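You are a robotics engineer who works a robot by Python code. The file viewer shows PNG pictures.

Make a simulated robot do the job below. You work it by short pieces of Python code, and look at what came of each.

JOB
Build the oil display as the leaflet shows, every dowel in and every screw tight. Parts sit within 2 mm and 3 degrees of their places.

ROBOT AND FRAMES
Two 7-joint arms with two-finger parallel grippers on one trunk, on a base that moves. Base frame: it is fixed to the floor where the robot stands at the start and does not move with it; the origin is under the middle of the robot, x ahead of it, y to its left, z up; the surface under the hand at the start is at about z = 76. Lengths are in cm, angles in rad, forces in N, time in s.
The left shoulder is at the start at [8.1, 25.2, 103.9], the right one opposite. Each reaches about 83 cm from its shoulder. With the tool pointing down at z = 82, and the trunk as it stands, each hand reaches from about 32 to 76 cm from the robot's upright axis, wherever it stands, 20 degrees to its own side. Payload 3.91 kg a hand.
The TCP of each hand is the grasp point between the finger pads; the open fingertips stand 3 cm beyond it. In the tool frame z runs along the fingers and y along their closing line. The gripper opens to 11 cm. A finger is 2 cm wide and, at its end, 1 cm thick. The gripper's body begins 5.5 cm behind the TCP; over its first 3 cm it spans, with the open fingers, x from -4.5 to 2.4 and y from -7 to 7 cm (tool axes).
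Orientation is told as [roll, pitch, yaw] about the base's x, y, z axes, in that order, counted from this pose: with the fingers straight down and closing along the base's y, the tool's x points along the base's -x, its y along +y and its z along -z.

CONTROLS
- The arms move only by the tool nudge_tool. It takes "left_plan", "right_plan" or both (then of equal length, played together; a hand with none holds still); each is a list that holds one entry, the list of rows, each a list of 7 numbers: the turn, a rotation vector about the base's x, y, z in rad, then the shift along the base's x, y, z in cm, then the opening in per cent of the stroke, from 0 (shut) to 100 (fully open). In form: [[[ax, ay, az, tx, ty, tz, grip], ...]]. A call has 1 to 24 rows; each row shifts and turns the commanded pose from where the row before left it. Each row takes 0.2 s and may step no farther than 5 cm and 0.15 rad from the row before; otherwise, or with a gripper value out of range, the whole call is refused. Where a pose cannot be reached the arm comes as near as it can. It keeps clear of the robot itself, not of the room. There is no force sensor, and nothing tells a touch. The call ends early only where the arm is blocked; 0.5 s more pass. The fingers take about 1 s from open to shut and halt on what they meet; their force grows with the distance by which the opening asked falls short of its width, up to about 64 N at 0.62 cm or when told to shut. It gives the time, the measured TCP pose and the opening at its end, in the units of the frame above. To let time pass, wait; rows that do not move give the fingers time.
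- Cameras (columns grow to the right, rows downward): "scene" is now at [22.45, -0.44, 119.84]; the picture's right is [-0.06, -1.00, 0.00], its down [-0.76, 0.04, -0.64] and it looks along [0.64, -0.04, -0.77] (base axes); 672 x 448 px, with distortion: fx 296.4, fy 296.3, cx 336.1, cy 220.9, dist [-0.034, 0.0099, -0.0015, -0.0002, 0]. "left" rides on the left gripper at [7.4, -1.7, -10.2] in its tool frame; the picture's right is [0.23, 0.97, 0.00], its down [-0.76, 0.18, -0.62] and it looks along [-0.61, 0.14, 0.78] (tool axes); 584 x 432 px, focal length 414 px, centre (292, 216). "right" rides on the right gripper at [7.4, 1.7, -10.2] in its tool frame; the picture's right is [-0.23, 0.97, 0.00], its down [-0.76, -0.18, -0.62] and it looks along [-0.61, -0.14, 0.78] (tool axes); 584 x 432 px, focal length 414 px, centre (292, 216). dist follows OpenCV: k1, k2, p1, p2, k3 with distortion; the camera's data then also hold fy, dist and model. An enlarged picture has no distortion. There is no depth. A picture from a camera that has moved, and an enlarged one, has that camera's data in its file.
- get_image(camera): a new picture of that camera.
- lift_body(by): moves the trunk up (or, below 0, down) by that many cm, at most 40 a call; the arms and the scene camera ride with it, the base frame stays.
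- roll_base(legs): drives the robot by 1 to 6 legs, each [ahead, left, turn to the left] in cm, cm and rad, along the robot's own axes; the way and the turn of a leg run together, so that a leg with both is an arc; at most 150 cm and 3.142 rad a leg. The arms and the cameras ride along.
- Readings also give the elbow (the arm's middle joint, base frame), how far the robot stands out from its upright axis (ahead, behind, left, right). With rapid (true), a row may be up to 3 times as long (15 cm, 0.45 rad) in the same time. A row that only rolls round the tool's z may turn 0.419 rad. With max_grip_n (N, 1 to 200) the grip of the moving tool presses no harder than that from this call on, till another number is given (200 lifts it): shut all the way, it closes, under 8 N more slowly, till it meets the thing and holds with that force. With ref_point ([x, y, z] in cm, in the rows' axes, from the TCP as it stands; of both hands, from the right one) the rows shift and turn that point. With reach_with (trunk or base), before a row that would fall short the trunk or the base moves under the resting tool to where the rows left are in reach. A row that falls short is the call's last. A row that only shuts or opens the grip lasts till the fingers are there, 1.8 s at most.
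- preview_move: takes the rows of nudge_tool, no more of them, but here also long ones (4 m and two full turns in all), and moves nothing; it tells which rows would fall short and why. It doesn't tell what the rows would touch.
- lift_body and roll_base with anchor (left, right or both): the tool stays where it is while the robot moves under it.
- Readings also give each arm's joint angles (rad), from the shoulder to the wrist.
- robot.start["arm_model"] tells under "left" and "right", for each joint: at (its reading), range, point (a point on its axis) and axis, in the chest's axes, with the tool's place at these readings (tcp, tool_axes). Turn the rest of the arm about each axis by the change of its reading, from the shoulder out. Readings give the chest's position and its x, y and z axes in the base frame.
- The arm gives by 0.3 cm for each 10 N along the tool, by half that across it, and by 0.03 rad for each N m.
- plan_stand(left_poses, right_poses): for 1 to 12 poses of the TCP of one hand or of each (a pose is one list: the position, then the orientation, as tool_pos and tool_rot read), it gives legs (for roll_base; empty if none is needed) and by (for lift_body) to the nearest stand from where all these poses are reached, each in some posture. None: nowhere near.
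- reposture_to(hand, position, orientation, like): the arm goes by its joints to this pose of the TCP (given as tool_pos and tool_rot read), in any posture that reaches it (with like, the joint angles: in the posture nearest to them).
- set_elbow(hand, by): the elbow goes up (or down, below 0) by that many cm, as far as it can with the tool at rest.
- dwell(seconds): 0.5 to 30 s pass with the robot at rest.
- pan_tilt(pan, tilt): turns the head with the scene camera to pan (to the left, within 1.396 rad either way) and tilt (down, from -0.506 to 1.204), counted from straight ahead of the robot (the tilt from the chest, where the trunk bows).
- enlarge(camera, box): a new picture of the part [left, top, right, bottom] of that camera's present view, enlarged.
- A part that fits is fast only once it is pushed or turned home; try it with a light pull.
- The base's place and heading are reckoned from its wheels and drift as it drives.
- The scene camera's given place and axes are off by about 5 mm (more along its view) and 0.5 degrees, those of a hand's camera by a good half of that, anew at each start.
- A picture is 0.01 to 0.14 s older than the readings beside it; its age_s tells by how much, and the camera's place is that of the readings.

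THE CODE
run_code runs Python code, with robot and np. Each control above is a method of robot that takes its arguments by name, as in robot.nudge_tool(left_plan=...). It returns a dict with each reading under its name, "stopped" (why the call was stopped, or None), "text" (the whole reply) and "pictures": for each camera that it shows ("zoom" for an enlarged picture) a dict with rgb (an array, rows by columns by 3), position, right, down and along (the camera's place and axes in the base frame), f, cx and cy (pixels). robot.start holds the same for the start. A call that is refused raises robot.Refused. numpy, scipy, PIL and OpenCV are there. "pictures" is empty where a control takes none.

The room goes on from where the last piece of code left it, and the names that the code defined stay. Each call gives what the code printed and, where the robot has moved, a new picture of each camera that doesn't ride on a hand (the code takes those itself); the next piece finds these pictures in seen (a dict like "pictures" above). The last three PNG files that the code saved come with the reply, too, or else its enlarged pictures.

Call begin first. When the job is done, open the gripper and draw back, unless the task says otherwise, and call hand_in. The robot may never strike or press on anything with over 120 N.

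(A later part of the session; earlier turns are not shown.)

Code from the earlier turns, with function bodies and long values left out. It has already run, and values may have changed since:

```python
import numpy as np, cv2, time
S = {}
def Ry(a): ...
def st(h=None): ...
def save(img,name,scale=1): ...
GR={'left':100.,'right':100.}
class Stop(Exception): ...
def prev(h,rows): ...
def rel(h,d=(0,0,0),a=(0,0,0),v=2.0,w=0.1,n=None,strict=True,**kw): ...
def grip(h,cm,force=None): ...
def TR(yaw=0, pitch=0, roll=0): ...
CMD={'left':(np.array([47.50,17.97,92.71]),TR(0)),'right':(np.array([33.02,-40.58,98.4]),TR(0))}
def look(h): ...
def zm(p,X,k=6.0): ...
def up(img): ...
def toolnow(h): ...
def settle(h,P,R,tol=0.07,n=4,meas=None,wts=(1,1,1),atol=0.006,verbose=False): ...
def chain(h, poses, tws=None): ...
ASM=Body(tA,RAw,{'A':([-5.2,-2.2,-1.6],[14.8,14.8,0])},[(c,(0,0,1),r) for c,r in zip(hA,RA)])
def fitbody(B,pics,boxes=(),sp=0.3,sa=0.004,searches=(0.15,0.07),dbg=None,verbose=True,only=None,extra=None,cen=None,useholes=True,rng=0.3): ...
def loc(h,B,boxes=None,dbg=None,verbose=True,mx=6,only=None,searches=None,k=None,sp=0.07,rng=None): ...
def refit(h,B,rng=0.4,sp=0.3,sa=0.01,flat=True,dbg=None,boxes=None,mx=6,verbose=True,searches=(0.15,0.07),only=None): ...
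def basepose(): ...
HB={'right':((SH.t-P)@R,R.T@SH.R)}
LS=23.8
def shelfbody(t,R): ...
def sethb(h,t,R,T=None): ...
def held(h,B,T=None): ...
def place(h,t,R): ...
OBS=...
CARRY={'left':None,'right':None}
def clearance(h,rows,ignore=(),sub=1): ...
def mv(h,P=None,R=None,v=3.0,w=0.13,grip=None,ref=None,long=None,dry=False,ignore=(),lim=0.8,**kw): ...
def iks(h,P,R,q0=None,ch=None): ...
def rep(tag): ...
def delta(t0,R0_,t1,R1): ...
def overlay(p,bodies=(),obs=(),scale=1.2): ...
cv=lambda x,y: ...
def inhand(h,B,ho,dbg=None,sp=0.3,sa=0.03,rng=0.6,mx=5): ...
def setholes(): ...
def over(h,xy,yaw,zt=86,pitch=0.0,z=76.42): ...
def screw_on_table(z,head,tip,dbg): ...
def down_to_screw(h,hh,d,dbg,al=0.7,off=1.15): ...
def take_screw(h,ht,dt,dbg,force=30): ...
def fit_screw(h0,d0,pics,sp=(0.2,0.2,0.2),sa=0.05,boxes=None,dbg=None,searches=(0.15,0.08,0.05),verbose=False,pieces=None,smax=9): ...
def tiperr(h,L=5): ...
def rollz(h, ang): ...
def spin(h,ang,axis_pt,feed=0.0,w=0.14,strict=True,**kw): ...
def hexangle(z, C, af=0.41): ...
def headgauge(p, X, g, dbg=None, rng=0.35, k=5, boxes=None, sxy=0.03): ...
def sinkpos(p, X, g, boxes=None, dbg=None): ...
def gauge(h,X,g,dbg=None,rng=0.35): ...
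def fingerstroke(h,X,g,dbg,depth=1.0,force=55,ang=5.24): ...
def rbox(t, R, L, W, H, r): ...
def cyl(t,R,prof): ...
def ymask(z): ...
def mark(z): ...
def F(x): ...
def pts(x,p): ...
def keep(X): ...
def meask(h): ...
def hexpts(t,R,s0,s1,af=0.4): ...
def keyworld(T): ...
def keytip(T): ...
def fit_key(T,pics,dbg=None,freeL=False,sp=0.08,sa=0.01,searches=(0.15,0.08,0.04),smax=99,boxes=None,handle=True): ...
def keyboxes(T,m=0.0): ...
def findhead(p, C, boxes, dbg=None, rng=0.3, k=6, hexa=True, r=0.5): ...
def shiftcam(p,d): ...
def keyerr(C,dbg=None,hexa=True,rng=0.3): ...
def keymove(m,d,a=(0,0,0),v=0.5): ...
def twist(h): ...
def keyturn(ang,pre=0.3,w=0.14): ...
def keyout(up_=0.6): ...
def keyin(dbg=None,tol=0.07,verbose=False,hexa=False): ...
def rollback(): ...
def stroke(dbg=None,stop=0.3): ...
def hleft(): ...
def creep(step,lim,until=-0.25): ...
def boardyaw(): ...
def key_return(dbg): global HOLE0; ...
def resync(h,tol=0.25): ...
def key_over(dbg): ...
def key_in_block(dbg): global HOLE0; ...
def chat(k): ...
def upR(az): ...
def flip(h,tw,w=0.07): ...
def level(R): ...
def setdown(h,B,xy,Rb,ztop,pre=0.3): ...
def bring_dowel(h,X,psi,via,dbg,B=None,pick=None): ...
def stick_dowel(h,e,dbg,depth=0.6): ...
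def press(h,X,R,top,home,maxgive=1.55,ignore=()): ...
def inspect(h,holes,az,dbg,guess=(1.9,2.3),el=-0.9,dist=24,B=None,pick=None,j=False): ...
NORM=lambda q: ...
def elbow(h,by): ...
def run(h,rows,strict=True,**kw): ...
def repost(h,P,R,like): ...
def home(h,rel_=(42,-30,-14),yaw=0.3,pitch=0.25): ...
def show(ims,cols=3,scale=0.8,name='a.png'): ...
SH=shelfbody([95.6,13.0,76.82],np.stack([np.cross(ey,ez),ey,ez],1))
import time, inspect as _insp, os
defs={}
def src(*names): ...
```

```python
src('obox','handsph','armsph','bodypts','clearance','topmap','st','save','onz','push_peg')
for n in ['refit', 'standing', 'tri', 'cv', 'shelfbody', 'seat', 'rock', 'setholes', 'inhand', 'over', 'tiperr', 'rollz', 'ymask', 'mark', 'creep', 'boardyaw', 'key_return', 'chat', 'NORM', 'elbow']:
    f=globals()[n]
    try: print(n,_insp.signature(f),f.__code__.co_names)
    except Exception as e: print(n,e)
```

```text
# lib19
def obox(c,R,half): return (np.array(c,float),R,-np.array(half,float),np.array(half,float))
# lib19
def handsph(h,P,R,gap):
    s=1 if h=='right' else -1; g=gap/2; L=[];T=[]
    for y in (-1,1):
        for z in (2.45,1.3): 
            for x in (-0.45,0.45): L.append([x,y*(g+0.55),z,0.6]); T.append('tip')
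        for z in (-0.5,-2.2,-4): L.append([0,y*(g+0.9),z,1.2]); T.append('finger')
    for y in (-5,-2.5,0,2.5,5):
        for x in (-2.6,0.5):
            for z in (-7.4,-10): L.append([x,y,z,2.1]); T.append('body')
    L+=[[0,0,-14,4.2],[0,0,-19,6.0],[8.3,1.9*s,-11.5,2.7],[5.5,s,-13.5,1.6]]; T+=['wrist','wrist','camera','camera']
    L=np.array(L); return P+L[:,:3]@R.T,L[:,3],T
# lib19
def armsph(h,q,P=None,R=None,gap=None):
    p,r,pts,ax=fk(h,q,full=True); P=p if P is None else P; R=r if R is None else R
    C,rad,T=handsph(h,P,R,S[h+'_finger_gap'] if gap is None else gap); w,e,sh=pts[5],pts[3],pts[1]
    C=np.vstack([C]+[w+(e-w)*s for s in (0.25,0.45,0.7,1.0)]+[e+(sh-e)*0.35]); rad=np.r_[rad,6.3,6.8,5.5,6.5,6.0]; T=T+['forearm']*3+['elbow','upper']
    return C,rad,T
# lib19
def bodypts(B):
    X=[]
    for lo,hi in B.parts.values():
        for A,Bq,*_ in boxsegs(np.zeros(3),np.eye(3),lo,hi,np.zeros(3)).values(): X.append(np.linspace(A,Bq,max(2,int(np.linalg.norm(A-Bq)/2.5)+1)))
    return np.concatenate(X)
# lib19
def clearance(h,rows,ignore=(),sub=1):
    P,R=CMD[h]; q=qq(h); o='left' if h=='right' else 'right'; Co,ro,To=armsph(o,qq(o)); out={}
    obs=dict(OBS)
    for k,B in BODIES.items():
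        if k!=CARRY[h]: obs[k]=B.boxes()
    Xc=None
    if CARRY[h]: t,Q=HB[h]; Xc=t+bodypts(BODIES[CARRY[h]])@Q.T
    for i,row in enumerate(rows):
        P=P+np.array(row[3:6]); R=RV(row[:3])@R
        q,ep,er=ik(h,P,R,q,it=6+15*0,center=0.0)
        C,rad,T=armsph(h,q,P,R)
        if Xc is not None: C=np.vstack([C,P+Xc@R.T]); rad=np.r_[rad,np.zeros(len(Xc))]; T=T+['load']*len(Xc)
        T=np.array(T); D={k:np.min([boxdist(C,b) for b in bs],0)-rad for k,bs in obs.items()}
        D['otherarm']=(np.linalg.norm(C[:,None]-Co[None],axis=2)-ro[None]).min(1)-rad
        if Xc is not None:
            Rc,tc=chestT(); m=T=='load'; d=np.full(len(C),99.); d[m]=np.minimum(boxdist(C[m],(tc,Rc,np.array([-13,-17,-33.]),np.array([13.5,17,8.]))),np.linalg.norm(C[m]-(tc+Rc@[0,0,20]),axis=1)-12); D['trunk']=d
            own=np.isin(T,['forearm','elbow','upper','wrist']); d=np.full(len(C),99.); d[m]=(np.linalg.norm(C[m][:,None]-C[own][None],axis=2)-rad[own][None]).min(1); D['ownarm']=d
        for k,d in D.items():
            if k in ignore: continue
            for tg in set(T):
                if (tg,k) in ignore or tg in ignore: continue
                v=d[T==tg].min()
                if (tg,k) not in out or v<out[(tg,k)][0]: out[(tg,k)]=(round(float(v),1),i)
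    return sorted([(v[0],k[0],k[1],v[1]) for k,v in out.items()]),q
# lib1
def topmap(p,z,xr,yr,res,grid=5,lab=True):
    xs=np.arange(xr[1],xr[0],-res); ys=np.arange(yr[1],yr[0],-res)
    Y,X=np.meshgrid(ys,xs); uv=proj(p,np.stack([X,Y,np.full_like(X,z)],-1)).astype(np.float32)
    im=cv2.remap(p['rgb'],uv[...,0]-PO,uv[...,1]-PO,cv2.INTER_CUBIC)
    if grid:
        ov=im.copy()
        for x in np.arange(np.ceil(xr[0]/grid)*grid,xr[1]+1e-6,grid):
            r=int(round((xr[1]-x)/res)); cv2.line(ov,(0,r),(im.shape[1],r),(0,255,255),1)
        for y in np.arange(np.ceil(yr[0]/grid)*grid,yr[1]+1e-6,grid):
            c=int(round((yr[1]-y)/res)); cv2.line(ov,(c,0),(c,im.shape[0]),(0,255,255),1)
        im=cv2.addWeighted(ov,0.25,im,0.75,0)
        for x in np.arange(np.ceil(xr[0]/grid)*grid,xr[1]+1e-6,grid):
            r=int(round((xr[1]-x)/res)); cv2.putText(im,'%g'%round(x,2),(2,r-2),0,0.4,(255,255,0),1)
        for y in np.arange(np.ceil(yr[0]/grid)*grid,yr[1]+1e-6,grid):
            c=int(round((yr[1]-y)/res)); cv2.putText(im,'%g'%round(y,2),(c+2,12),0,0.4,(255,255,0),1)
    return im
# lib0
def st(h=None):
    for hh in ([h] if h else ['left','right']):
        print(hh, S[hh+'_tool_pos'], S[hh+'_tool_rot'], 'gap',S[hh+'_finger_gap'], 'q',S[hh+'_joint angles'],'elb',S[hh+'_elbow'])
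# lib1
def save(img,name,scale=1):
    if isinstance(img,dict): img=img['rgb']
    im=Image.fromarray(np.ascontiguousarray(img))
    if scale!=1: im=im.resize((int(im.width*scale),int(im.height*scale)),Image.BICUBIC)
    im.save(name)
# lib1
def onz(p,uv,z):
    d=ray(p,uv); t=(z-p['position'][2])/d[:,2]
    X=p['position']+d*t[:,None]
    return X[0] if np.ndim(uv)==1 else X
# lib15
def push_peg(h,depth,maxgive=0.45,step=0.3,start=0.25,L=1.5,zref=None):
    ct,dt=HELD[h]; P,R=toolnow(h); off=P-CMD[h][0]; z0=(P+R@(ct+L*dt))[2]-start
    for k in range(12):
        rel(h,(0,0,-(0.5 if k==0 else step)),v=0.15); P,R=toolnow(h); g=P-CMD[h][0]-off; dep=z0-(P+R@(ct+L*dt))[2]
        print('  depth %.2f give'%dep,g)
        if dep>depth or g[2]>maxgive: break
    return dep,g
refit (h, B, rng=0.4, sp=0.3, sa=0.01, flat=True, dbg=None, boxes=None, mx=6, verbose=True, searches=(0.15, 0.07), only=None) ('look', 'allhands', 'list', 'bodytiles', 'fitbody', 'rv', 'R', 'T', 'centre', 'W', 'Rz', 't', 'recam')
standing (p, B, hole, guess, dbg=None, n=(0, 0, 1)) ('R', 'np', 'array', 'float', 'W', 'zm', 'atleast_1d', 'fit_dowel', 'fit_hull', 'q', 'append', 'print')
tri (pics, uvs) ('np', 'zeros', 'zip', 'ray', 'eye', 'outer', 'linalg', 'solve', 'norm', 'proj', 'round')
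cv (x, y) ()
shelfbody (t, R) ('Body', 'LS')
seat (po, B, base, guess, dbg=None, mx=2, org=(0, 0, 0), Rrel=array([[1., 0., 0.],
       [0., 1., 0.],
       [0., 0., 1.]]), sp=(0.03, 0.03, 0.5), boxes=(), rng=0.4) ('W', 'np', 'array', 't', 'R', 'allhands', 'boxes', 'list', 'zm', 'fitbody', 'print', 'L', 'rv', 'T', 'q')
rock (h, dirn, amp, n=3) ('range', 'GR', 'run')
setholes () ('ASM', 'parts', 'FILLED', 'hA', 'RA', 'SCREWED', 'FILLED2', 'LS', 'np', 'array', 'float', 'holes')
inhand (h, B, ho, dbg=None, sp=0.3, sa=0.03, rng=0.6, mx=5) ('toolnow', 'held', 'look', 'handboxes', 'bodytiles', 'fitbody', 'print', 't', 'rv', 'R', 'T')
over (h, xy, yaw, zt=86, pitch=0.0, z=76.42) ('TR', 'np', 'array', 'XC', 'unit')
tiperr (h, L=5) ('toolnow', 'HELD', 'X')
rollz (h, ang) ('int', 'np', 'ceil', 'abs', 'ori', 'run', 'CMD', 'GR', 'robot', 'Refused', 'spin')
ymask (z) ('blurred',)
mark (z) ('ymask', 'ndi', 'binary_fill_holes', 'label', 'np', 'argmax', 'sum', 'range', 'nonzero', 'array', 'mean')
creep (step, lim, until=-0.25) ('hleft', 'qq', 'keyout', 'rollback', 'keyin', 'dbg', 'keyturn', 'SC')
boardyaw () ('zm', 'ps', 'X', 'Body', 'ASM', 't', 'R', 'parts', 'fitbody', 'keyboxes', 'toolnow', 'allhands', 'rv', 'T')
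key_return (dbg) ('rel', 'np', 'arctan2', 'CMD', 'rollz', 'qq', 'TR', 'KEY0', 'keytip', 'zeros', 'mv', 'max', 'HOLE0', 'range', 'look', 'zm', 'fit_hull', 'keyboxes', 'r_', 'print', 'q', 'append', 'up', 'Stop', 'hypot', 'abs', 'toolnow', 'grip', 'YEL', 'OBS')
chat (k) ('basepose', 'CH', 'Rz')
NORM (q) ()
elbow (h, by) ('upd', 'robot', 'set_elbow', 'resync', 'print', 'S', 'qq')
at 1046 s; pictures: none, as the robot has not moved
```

```python
src('screw_on_table','down_to_screw','take_screw','fit_screw','spin','hexangle','headgauge','sinkpos','gauge','fingerstroke')
```

```text
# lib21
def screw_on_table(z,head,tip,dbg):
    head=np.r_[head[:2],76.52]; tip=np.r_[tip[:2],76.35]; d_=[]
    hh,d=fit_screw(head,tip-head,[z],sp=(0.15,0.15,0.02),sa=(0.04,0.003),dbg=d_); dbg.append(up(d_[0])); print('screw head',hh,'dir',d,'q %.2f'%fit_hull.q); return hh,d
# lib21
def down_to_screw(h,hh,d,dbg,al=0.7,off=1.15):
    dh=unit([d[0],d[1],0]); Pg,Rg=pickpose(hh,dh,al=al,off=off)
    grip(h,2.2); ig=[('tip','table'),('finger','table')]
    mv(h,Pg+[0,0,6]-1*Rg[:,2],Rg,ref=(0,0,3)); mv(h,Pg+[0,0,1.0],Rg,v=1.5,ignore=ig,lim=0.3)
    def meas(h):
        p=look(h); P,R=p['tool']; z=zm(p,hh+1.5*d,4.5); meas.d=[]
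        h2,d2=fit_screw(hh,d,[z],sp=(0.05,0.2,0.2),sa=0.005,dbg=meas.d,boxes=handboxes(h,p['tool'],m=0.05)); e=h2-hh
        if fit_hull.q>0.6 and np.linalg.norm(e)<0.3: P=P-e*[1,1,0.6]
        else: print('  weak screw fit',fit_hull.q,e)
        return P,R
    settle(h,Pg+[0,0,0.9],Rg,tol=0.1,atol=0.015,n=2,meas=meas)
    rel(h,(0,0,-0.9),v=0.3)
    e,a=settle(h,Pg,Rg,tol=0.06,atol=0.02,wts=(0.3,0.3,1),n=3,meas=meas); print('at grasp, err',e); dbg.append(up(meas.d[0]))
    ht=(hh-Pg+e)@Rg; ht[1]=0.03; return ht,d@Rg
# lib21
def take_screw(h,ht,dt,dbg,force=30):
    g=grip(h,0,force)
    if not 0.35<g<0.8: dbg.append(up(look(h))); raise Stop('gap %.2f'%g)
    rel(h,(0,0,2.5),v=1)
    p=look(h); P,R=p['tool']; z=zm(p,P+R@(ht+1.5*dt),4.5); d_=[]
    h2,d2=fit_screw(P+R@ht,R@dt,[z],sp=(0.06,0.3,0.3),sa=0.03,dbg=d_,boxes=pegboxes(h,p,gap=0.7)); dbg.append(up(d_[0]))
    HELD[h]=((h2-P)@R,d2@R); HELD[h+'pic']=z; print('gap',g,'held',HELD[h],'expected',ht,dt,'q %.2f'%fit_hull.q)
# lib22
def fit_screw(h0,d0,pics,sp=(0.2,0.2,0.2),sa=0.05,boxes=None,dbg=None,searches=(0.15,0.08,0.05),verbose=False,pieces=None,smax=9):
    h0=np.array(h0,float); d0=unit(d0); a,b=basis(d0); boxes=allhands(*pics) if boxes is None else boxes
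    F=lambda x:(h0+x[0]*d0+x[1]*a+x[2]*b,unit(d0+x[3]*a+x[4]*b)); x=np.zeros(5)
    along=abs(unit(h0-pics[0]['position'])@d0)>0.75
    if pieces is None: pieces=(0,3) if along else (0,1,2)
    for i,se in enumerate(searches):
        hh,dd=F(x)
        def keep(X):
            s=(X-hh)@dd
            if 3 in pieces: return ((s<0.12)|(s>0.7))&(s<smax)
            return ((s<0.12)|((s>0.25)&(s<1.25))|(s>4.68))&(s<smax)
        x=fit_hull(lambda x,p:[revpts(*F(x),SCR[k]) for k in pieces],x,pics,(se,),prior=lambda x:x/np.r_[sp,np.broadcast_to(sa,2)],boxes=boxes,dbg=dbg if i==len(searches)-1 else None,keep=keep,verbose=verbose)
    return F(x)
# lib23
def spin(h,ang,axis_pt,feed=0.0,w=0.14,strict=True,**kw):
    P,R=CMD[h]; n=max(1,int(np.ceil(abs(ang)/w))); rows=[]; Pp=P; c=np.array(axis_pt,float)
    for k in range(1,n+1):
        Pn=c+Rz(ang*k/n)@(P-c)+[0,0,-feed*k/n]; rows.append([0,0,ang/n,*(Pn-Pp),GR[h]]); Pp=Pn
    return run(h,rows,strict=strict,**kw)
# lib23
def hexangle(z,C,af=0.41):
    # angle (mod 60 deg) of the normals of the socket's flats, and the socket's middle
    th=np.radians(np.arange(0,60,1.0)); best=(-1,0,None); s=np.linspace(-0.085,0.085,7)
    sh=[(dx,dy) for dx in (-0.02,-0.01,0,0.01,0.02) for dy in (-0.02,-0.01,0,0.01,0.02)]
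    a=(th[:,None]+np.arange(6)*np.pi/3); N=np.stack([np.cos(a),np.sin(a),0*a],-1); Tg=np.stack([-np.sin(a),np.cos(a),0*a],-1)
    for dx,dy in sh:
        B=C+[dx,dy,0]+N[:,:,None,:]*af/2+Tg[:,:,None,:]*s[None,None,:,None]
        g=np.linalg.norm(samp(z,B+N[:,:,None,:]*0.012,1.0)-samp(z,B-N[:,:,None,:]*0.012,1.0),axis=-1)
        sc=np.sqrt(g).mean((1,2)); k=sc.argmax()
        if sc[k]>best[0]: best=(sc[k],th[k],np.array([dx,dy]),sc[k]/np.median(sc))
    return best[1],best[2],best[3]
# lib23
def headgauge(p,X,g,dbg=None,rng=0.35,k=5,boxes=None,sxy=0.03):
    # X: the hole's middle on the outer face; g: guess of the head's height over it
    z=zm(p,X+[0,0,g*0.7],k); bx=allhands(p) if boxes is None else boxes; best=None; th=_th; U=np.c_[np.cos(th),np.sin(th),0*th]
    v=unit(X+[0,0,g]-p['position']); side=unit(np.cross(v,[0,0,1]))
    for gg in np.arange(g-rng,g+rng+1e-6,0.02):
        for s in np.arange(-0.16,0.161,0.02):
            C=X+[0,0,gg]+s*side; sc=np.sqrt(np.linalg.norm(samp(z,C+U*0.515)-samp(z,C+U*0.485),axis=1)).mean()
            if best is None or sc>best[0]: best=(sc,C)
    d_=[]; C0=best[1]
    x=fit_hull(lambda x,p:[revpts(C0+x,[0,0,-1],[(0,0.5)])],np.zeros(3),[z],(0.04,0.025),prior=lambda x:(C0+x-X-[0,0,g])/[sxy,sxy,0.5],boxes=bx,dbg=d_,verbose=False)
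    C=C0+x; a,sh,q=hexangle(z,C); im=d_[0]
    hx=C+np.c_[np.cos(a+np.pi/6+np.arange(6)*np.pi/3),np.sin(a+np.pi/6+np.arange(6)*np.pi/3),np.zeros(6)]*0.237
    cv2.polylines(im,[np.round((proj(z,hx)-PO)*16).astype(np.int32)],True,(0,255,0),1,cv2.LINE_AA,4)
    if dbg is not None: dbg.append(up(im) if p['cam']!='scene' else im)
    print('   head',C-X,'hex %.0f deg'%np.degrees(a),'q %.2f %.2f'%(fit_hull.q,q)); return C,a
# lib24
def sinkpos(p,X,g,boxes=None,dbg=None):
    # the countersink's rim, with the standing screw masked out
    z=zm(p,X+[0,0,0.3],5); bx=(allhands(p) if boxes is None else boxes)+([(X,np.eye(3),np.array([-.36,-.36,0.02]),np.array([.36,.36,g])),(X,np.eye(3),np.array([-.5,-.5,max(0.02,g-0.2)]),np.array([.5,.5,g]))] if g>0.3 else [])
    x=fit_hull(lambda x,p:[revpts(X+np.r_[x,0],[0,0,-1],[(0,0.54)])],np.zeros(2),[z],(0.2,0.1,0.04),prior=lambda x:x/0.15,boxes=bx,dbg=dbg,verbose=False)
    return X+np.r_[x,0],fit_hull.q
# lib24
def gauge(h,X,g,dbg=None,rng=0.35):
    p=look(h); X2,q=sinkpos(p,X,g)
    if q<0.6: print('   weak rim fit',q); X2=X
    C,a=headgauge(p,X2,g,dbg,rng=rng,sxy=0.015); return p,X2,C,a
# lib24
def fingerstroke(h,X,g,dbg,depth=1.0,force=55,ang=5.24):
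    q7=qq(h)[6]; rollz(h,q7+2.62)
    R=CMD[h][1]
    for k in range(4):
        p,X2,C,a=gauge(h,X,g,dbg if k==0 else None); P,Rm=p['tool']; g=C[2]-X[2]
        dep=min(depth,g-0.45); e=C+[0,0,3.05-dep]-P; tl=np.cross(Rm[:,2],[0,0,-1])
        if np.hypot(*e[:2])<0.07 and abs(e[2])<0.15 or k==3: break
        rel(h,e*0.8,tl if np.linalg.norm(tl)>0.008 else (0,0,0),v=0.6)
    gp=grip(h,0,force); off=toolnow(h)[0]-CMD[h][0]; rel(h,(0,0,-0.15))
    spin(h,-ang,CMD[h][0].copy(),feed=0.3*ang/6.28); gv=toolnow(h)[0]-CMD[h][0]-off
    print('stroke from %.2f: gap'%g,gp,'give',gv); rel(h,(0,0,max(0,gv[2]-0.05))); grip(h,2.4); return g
at 1046 s; pictures: none, as the robot has not moved
```

```python
src('keyworld','keytip','fit_key','keyboxes','findhead','shiftcam','keyerr','keymove','twist','keyturn','keyout','keyin','rollback','stroke','hleft','key_over','key_in_block')
```

```text
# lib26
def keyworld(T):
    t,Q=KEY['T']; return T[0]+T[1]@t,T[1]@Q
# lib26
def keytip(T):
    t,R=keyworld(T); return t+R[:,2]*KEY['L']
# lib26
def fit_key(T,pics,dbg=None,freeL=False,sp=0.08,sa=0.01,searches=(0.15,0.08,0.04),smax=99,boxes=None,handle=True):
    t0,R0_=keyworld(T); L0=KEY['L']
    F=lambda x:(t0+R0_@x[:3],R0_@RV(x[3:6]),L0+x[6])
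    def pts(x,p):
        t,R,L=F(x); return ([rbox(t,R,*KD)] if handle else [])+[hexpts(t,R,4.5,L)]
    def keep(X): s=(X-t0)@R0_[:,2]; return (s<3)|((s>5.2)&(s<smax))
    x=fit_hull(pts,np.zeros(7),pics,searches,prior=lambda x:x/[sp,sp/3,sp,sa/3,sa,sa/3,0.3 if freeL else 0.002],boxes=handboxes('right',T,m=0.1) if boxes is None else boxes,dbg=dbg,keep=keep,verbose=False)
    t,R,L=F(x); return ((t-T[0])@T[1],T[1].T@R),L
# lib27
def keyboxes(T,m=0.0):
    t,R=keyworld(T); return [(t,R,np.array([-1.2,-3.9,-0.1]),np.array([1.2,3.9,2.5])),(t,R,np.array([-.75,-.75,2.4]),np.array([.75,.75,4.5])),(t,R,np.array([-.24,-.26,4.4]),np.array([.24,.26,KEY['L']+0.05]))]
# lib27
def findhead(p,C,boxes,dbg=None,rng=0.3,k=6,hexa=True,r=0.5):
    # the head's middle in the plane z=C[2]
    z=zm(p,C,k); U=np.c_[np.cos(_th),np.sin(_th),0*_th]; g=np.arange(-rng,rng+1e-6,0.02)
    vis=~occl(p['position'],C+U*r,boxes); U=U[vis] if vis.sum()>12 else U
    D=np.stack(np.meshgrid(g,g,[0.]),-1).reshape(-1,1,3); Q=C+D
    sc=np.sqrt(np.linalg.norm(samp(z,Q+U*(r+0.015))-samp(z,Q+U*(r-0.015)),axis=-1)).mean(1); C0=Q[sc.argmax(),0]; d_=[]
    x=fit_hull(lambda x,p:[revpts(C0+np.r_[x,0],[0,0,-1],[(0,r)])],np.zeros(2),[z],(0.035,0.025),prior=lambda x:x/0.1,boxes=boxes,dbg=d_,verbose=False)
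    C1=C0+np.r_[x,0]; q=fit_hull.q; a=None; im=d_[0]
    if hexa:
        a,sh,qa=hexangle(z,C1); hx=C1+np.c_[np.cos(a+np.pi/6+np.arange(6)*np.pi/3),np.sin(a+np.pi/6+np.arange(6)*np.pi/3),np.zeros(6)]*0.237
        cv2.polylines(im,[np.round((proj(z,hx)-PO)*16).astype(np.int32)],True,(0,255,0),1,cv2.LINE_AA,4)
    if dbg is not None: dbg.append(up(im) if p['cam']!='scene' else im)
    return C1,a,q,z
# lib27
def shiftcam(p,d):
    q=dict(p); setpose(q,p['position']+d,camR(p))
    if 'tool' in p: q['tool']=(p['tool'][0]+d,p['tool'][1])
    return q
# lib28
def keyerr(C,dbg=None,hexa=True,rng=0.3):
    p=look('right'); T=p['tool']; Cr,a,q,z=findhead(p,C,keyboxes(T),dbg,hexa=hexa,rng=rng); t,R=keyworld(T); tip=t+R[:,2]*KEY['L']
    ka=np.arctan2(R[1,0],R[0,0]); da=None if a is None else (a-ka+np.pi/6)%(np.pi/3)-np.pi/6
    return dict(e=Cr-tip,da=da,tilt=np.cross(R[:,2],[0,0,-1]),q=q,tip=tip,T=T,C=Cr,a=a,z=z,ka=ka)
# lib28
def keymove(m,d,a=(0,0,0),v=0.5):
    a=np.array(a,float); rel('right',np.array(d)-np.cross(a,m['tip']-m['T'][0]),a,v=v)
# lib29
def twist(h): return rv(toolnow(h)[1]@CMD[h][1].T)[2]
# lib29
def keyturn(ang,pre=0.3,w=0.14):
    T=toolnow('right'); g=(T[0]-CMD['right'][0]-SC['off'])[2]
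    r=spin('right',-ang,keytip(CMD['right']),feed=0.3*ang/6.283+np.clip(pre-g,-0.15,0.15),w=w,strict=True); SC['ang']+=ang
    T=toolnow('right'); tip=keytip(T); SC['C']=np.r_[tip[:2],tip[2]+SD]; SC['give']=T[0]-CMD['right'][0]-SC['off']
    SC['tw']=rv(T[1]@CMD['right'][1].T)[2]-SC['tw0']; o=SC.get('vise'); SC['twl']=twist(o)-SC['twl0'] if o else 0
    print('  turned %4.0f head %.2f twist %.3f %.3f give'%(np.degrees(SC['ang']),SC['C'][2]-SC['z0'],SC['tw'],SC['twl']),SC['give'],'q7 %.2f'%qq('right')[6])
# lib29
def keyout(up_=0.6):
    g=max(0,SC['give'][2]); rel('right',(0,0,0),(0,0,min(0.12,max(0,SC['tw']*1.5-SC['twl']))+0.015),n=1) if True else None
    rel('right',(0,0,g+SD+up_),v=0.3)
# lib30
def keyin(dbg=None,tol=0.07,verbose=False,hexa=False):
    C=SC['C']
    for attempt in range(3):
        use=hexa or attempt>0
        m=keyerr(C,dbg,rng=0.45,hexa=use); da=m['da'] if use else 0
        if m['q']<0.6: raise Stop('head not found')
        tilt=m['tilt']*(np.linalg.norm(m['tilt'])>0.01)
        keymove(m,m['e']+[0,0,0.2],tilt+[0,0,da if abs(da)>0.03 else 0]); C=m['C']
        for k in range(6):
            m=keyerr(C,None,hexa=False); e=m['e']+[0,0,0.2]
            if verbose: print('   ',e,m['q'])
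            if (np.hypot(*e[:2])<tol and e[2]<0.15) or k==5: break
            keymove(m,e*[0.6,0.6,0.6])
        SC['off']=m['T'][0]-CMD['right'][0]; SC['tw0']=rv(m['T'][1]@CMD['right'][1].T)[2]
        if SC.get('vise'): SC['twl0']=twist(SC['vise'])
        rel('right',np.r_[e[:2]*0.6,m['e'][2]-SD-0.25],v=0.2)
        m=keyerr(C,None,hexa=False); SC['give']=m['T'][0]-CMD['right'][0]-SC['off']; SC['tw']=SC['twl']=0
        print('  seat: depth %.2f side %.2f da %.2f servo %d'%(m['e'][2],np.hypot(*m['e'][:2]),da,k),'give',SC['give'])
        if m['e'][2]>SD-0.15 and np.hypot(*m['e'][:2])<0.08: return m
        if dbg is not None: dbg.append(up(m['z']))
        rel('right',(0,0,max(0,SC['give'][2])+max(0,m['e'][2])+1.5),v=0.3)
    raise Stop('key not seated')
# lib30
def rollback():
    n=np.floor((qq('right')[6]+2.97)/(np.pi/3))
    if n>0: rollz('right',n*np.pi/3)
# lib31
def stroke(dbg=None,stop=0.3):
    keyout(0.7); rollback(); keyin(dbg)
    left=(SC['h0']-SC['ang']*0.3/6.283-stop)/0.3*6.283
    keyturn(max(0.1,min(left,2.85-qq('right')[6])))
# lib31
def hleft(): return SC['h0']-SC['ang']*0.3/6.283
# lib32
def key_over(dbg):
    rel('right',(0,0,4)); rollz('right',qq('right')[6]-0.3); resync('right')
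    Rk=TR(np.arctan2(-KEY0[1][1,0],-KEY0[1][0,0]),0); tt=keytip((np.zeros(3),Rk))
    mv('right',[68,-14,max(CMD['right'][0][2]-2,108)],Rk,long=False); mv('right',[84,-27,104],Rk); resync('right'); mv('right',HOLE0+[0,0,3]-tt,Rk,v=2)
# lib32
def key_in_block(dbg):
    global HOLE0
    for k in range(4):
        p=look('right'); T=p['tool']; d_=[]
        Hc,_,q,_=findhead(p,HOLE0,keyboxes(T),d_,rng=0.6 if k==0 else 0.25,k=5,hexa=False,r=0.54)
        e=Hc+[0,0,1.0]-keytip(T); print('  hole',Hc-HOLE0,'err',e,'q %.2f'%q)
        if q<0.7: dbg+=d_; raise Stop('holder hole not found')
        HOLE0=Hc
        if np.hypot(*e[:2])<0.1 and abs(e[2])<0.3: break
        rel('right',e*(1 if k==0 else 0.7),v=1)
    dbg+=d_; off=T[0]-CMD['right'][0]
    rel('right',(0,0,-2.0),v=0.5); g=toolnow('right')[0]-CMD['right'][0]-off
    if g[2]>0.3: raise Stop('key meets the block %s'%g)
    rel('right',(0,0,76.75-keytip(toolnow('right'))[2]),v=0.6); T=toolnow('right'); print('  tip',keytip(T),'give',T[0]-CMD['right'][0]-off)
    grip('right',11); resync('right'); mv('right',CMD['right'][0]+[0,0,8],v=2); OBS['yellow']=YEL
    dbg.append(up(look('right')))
at 1046 s; pictures: none, as the robot has not moved
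```

```python
ps=look('scene'); pr=look('right'); pl=look('left')
save(overlay(ps,[ASM,SH],['B','rail','holder','yellow','red']),'a.png',1.5)
show([overlay(pr,[SH]),overlay(pl,[ASM])],2,1.0,'b.png')
for k in ('holder','yellow','red','B','rail'): print(k,[(b[0].round(1),b[2],b[3]) for b in OBS[k]])
```

```text
holder [(array([ 93.9, -34.6,  79.6]), array([-3.5, -9.5, -3.6]), array([3.5, 9.5, 3.6]))]
yellow [(array([ 93.8, -30.7,  86.5]), array([-4. , -1.3, -3.4]), array([4. , 1.3, 3.4]))]
red [(array([ 93.7, -39.2,  89.5]), array([-1.9, -1.9, -6.4]), array([1.9, 1.9, 6.4]))]
B [(array([ 66.6, -20.1,  76.8]), array([ -8.8, -10.3,  -0.8]), array([ 8.8, 10.3,  0.8]))]
rail [(array([ 46.9, -30.7,  76.8]), array([ -3.6, -12.1,  -0.8]), array([ 3.6, 12.1,  0.8]))]
at 1046 s; pictures: a.png, b.png
```

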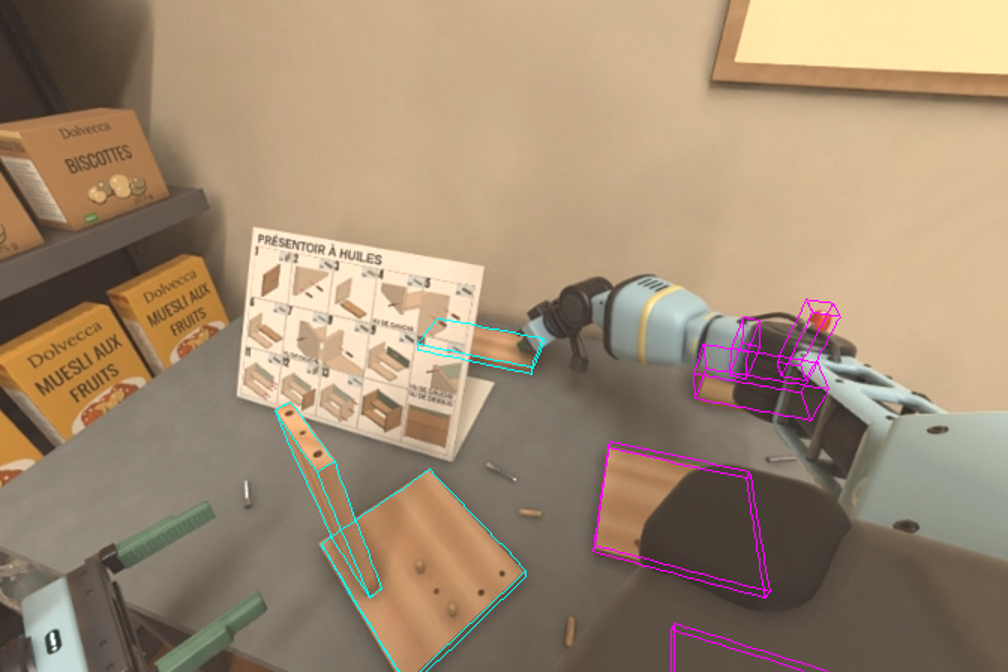

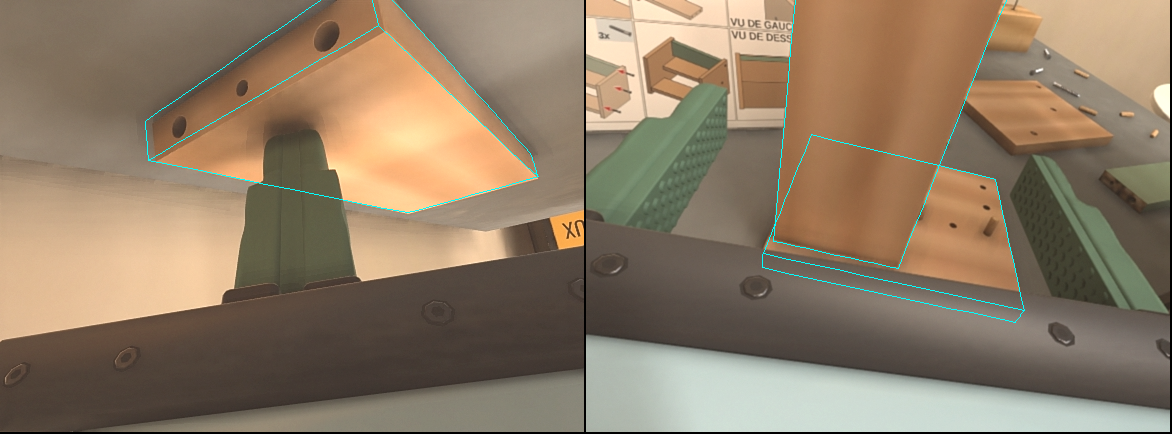

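```python
h='right'
d=-SH.R[:,2]
for D in (6,12,16):
    rows=[[0,0,0,*(d*D/6),GR[h]]]*6
    print(D,clearance(h,rows,ignore=['SH'])[0][:7], prev(h,rows)[:60])
st('right'); print(CMD['right'][0]-toolnow('right')[0])
```

```text
6 [(1.3, np.str_('tip'), 'table', 5), (3.3, np.str_('finger'), 'table', 5), (5.1, np.str_('body'), 'wall', 0), (5.1, np.str_('camera'), 'table', 5), (7.4, np.str_('body'), 'table', 5), (7.7, np.str_('finger'), 'leaflet', 0), (8.2, np.str_('tip'), 'leaflet', 0)] every row is in reach
12 [(1.3, np.str_('tip'), 'table', 5), (3.3, np.str_('finger'), 'table', 5), (5.1, np.str_('body'), 'wall', 0), (5.1, np.str_('camera'), 'table', 5), (7.1, np.str_('forearm'), 'yellow', 5), (7.4, np.str_('body'), 'table', 5), (7.7, np.str_('camera'), 'holder', 5)] every row is in reach
16 [(1.3, np.str_('tip'), 'table', 5), (3.3, np.str_('finger'), 'table', 5), (4.6, np.str_('wrist'), 'yellow', 5), (4.9, np.str_('camera'), 'holder', 5), (5.1, np.str_('body'), 'wall', 0), (5.1, np.str_('camera'), 'table', 5), (5.9, np.str_('forearm'), 'yellow', 5)] every row is in reach
right [94.94, 6.5, 80.6] [-0.002, -0.691, 1.001] gap 0.0 q [1.321, 1.007, -0.963, 1.025, 1.342, -0.681, -0.106] elb [68.52, -26.02, 102.31]
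[-0.024 -0.163 -0.51 ]
at 1046 s; pictures: scene
```

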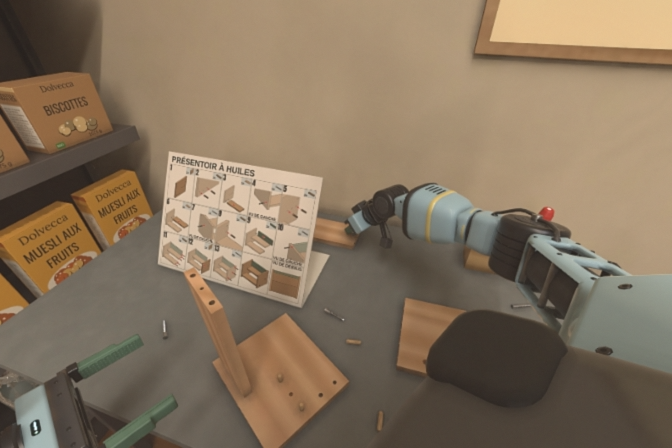

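```python
h='right'; d=-SH.R[:,2]
rel(h,d*15,v=1.0); SH.t=SH.t+d*15
rel(h,(0,0,4),v=1); resync(h)
dbg=[]; p=refit(h,SH,rng=1.0,sp=0.6,sa=0.03); print(SH.t,SH.R[:,2])
ps=look('scene')
save(overlay(ps,[ASM,SH],['B','holder','leaflet']),'a.png',1.3); show([up(overlay(p,[SH]))],1,1,'b.png')
print(OBS['leaflet'])
```

```text
resync right [-0.21  -0.024  0.162] [ 0.004  0.002 -0.005]
fitbody segs 13 holes 0 med 0.0043 inl 1.00 x [ 0.002 -0.    -0.009  0.096  0.36   0.062] sd [0.004 0.009 0.006]
[94.247 -9.847 76.82 ] [0.076 0.997 0.   ]
[(array([67.875, 11.85 , 76.   ]), array([[ 0.951,  0.097,  0.294],
       [-0.093,  0.995, -0.029],
       [-0.296,  0.   ,  0.955]]), array([-0.5, -1. ,  0. ]), array([ 1., 44., 33.])), (array([67.875, 11.85 , 76.   ]), array([[ 0.995,  0.097,  0.   ],
       [-0.097,  0.995,  0.   ],
       [ 0.   ,  0.   ,  1.   ]]), array([ 0., -1.,  0.]), array([19. , 44. ,  0.6]))]
at 1050 s; pictures: scene, a.png, b.png
```

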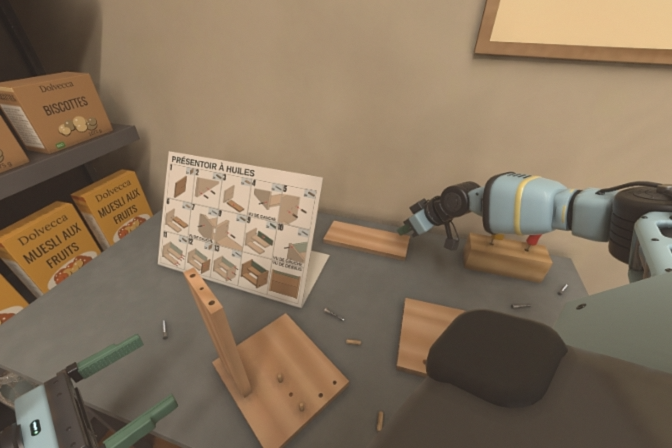

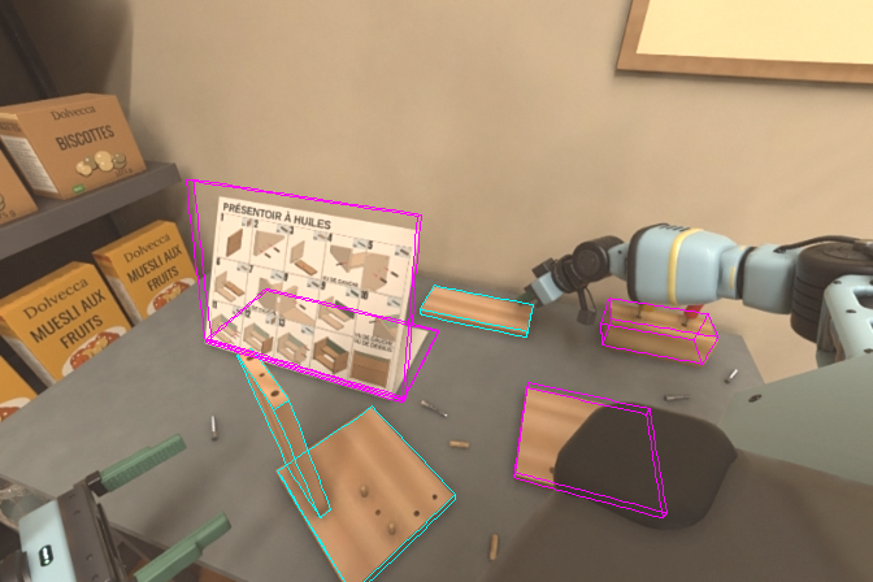

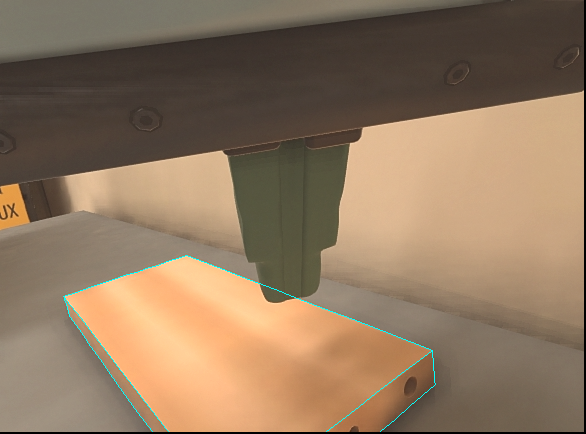

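```python
h='right'
c=SH.W([0,0,LS/2]); u=SH.R[:,2]; yaw=np.arctan2(u[1],u[0]); print(c,yaw)
for s in (0,-3,-6):
  for pit in (0,0.3):
    Pg=np.r_[c[:2]+u[:2]*s,79.19]; Rg=TR(yaw,pit)
    print(s,pit,[q.round(2) for q in iks(h,Pg,Rg)])
for dx in (-5,-10):
    Pg=np.r_[c[:2]+[dx,-4],79.19]; print(dx,[q.round(2) for q in iks(h,Pg,TR(yaw,0))])
print(S['chest position'],basepose())
```

```text
[95.155  2.019 76.82 ] 1.4943969614842574
0 0 []
0 0.3 [array([ 1.54,  0.78, -0.83,  0.43,  1.34, -1.24, -0.99]), array([ 1.55,  0.78, -0.89,  0.43, -1.75,  1.22,  2.15]), array([ 1.83,  0.8 , -2.07,  0.43,  2.4 , -1.02, -1.07]), array([ 1.76,  0.82, -1.75,  0.43, -1.03,  1.07,  2.12])]
-3 0 []
-3 0.3 [array([ 1.43,  0.9 , -0.83,  0.64,  1.4 , -1.24, -0.92]), array([ 1.45,  0.91, -0.87,  0.64, -1.71,  1.23,  2.22]), array([ 1.89,  0.93, -2.11,  0.64,  2.35, -0.95, -1.02]), array([-1.06,  2.5 , -0.18,  0.64,  0.54,  0.91,  1.68])]
-6 0 [array([ 1.53,  0.83, -0.89,  0.52,  1.15, -1.42, -0.89]), array([ 1.55,  0.83, -0.94,  0.51, -1.95,  1.41,  2.26]), array([ 1.91,  0.83, -2.24,  0.52,  2.22, -1.15, -0.92]), array([-1.11,  2.51, -0.05,  0.51,  0.06,  1.05,  1.98])]
-6 0.3 [array([ 1.35,  1.  , -0.82,  0.77,  1.46, -1.22, -0.9 ]), array([ 1.36,  1.01, -0.87,  0.77, -1.65,  1.21,  2.25]), array([-1.08,  2.17,  0.66,  0.77,  2.63, -0.85, -1.12]), array([-0.98,  2.35,  0.08,  0.77,  0.16,  0.81,  1.75])]
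-5 [array([ 1.39,  0.94, -0.88,  0.92,  1.2 , -1.46, -0.62]), array([ 1.4 ,  0.94, -0.9 ,  0.92, -1.93,  1.46,  2.52]), array([ 2.04,  0.94, -2.26,  0.92,  2.03, -1.05, -0.64]), array([-0.89,  2.5 ,  0.01,  0.92, -0.19,  0.84,  2.15])]
-10 [array([ 1.28,  1.04, -0.88,  1.23,  1.23, -1.46, -0.41]), array([ 1.27,  1.04, -0.87,  1.23, -1.91,  1.47,  2.73]), array([-0.75,  2.4 ,  0.15,  1.23,  2.53, -0.71, -0.68]), array([-0.74,  2.5 , -0.  ,  1.23, -0.35,  0.66,  2.31])]
[14.85, -13.04, 114.81] [ 12.5   -16.7     0.996]
at 1050 s; pictures: none, as the robot has not moved
```

```python
h='right'; R=CMD[h][1]; zt=R[:,2]
c=SH.W([0,0,LS/2-1.0]); Pp=np.r_[c[:2],80.6]-np.r_[zt[:2]*3.05,0]
mv(h,Pp+[0,0,3.5],R); resync(h); mv(h,Pp+[0,0,0.5],R,v=1,ignore=['tip','finger']); settle(h,Pp+[0,0,0.5],R,tol=0.1,atol=0.02,n=2)
off=toolnow(h)[0]-CMD[h][0]
rel(h,(0,0,-0.9),v=0.3); print('give',toolnow(h)[0]-CMD[h][0]-off)
D=np.array([0,-4.,0]); D2=np.array([-6.5,-1,0])
rows=[[0,0,0,*(D/4),GR[h]]]*4+[[0,0,0,*(D2/7),GR[h]]]*7
print(clearance(h,rows,ignore=['SH'])[0][:6]); run(h,rows); SH.t=SH.t+D+D2
rel(h,(0,0,4),v=1); resync(h)
p=refit(h,SH,rng=1.2,sp=0.8,sa=0.06); print(SH.t,SH.R[:,2])
show([up(overlay(p,[SH]))],1,1,'b.png')
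```

```text
give [0.081 0.116 0.404]
[(1.5, np.str_('tip'), 'table', 0), (3.5, np.str_('finger'), 'table', 10), (4.2, np.str_('camera'), 'B', 10), (5.3, np.str_('camera'), 'table', 10), (5.6, np.str_('body'), 'wall', 3), (7.6, np.str_('body'), 'table', 0)]
  resync right [ 0.137 -0.052 -0.206] [-0.003  0.     0.003]
fitbody segs 10 holes 0 med 0.0024 inl 1.00 x [-0.001 -0.    -0.077  0.449  0.195 -0.032] sd [0.013 0.048 0.011]
[ 87.286 -14.547  76.82 ] [0.153 0.988 0.   ]
at 1058 s; pictures: scene, b.png
```

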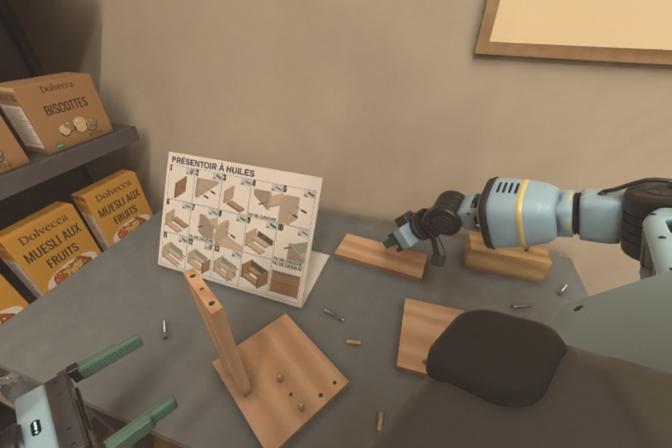

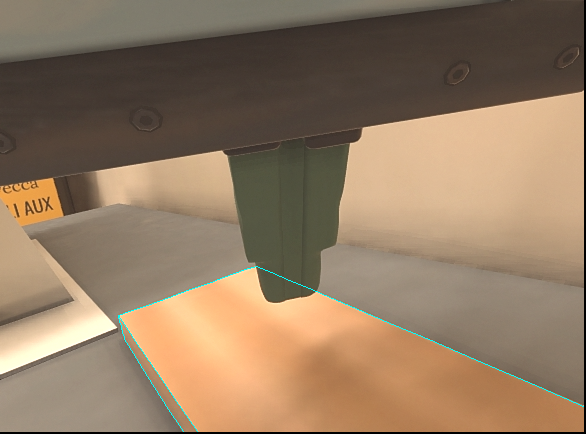

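```python
h='right'
u=SH.R[:,2]; yaw=np.arctan2(u[1],u[0]); c=SH.W([0,0,LS/2-1.5])
Pg=np.r_[c[:2],79.19]; Rg=TR(yaw,0)
print(Pg,[q.round(2) for q in iks(h,Pg,Rg) if NORM(q)])
# re-define the shelf frame: z from the left (lower) end to the right (upper) end
def flipends(B,L):
    B.t=B.W([0,0,L]); B.R=B.R@Ry(np.pi)
SHn=shelfbody(SH.t,SH.R); flipends(SHn,LS); print(SHn.t,SHn.R, SH.parts, SH.holes)
tt=(SHn.t-Pg)@Rg; Q=Rg.T@SHn.R
Rt=ASM.R@Q.T; Pm=ASM.W([9.6,5.6,2.5])-Rt@tt; print(Pm,Rt,[q.round(2) for q in iks(h,Pm,Rt) if NORM(q)])
grip(h,11); print(mv(h,Pg+[0,0,8],Rg,dry=True))
```

```text
[88.875 -4.269 79.19 ] [array([ 1.26,  1.02, -0.78,  1.08,  1.19, -1.48, -0.49]), array([-0.82,  2.34,  0.21,  1.08,  2.55, -0.8 , -0.72])]
[90.924  8.974 76.82 ] [[ 0.988  0.    -0.153]
 [-0.153  0.    -0.988]
 [ 0.     1.     0.   ]] {'S': (array([-4.8, -0.8,  0. ]), array([ 4.8,  0.8, 23.8]))} [(array([-3.2,  0. ,  0. ]), array([ 0.,  0., -1.]), 0.4), (array([0., 0., 0.]), array([ 0.,  0., -1.]), 0.25), (array([3.2, 0. , 0. ]), array([ 0.,  0., -1.]), 0.4), (array([-3.2,  0. , 23.8]), array([0., 0., 1.]), 0.4), (array([ 0. ,  0. , 23.8]), array([0., 0., 1.]), 0.25), (array([ 3.2,  0. , 23.8]), array([0., 0., 1.]), 0.4)]
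[50.311  6.605 93.567] [[-0.003  0.553 -0.833]
 [ 0.002  0.833  0.553]
 [ 1.    -0.    -0.004]] [array([ 0.68,  1.02, -0.52,  1.93,  2.56, -0.98,  1.54])]
clear [(4.0, 'tip', 'SH', 0), (5.4, 'tip', 'table', 0), (6.3, 'finger', 'SH', 0), (7.5, 'finger', 'table', 0), (8.2, 'finger', 'wall', 6)] q [ 1.429  1.114 -0.875  1.194  1.284 -1.605 -0.433]
True
at 1059 s; pictures: scene
```

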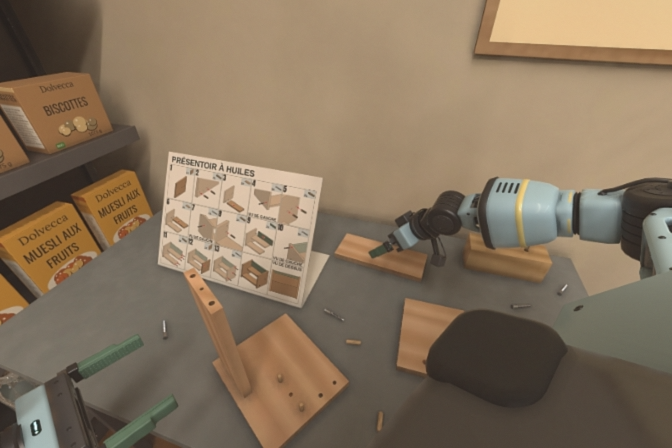

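```python
h='right'
flipends(SH,LS)
mv(h,Pg+[0,0,8],Rg); resync(h)
p=refit(h,SH,rng=0.5,sp=(0.4),sa=0.02); dbg=[up(overlay(p,[SH]))]
u=-SH.R[:,2]; yaw=np.arctan2(u[1],u[0]); c=SH.W([0,0,LS/2+1.5]); Pg=np.r_[c[:2],79.19]; Rg=TR(yaw,0); print(Pg,yaw)
mv(h,Pg+[0,0,2.5],Rg,v=2)
def meas(h): 
    p=loc(h,SH,verbose=False,mx=4); meas.p=p; print('  q',fitbody.q,fitbody.x[3:]); return p['tool']
print(settle(h,Pg+[0,0,2.2],Rg,tol=0.12,atol=0.012,n=3,meas=meas,wts=(1,0.3,1)))
dbg.append(up(overlay(meas.p,[SH]))); show(dbg,2,1,'b.png')
```

```text
fitbody segs 4 holes 0 med 0.0010 inl 1.00 x [-0.     0.    -0.     0.019 -0.009 -0.082] sd [0.061 0.395 0.009]
[88.894 -4.278 79.19 ] 1.417085292916355
  q 1.0 [ 0.027 -0.004 -0.055]
  q 1.0 [-0.021  0.003  0.016]
(array([ 0.01, -0.07, -0.03]), array([-0.002, -0.   ,  0.002]))
at 1063 s; pictures: scene, b.png
```

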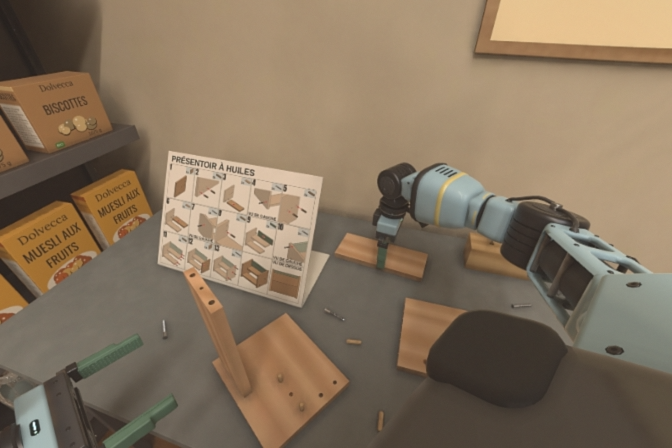

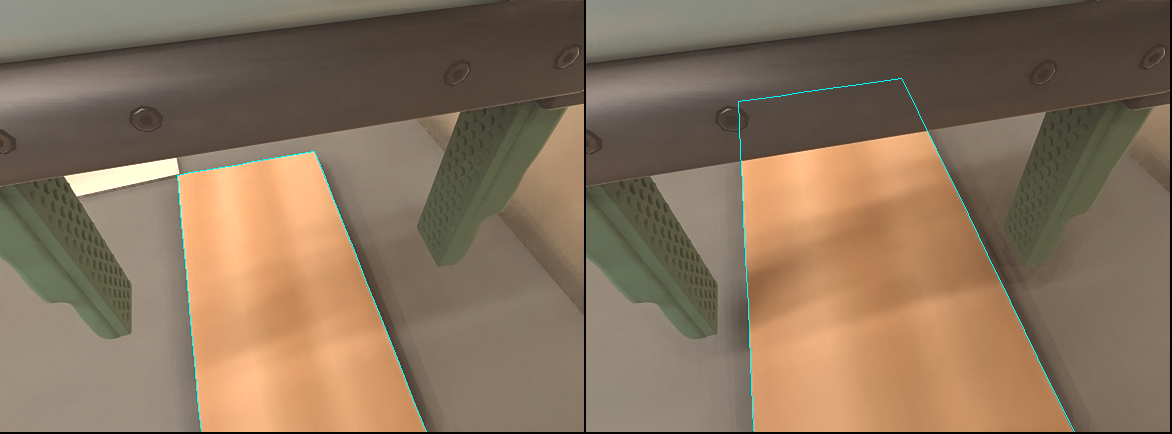

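```python
h='right'
rel(h,(0,0,-2.2),v=0.6); print(settle(h,Pg,Rg,tol=0.08,atol=0.012,n=2,wts=(0.5,0.3,1)))
T=toolnow(h); g=grip(h,0,64); print('gap',g); sethb(h,SH.t,SH.R,T); print(HB[h])
if not 9.1<g<9.8: raise Stop('gap')
rel(h,(0,-0.5,3),v=0.7); CARRY[h]='SH'; held(h,SH)
ps=look('scene'); p=look(h)
show([up(overlay(p,[SH])),overlay(zm(ps,SH.W([0,0,12]),3),[SH],['leaflet'])],2,1,'b.png')
```

```text
(array([ 0.077, -0.003,  0.082]), array([ 0.005,  0.001, -0.003]))
gap 9.53
(array([-13.418,  -0.118,   2.23 ]), array([[ 0.003,  0.004,  1.   ],
       [-1.   , -0.002,  0.003],
       [ 0.002, -1.   ,  0.004]]))
at 1067 s; pictures: scene, b.png
```

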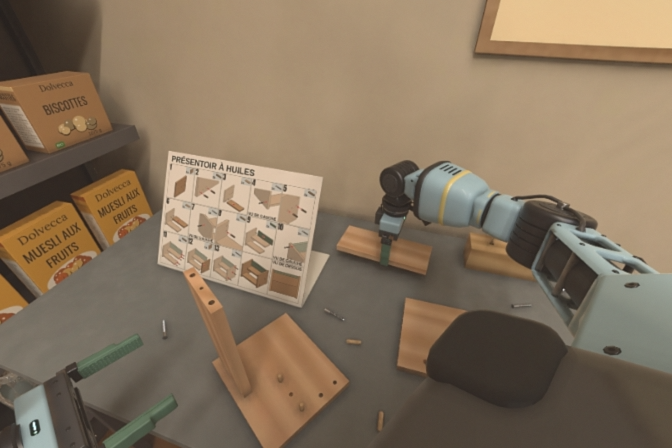

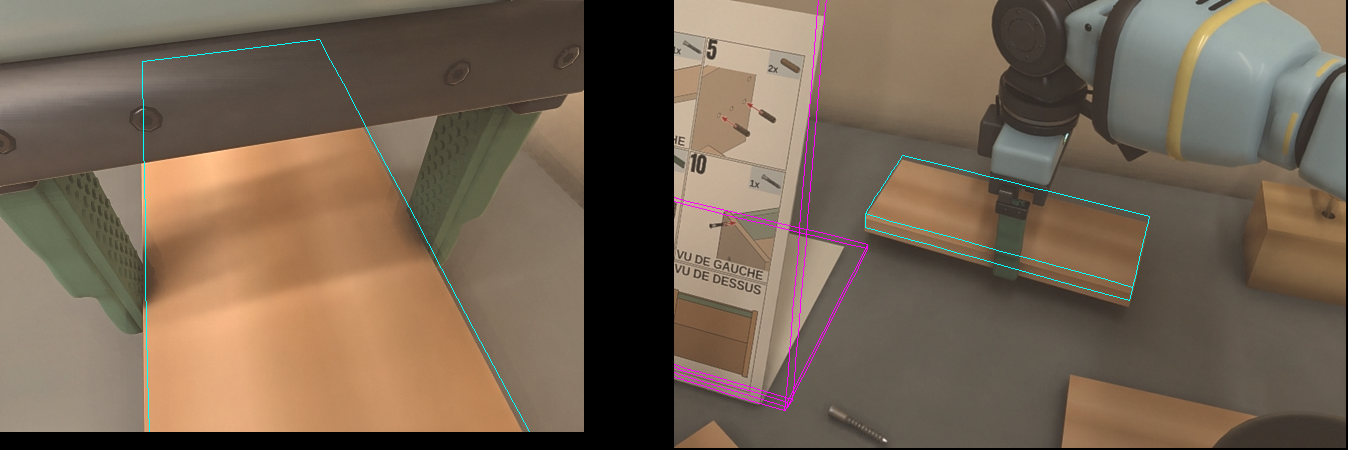

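```python
h='right'
P,R=CMD[h]; mv(h,P+[-1,-1,10],R,v=2); resync(h)
Pm,Rm=place(h,ASM.W([9.6,5.6,2.5]),ASM.R); print(Pm)
W1=(np.array([76,-14,98.]),TR(1.5,0.6)); W2=(Pm+ASM.R[:,1]*9+[0,0,5],Rm)
print(chain(h,[W1,W2,(Pm,Rm)])[:200])
mv(h,*W1,w=0.09,lim=2); 
print(mv(h,*W2,w=0.09,dry=True,lim=2))
```

```text
[50.285  6.714 93.576]
every row is in reach
['right hand would fall short: row 10, 11, 12 (row 10: joint 3, 5 at its end (1 is at the shoulder); short by 1.3 cm and 0.157 rad; another posture of the arm reaches the last pose; with reach_with the robot looks for a place from which the rows are in reach)', 'right hand would fall short: row 8, 9, 10, 11, 12 (row 8: joint 1, 7 at its end (1 is at the shoulder); short by 1.4 cm and 0.244 rad; another posture of the arm reaches the last pose; with reach_with the robot looks for a place from which the rows are in reac']
False
at 1071 s; pictures: scene
```

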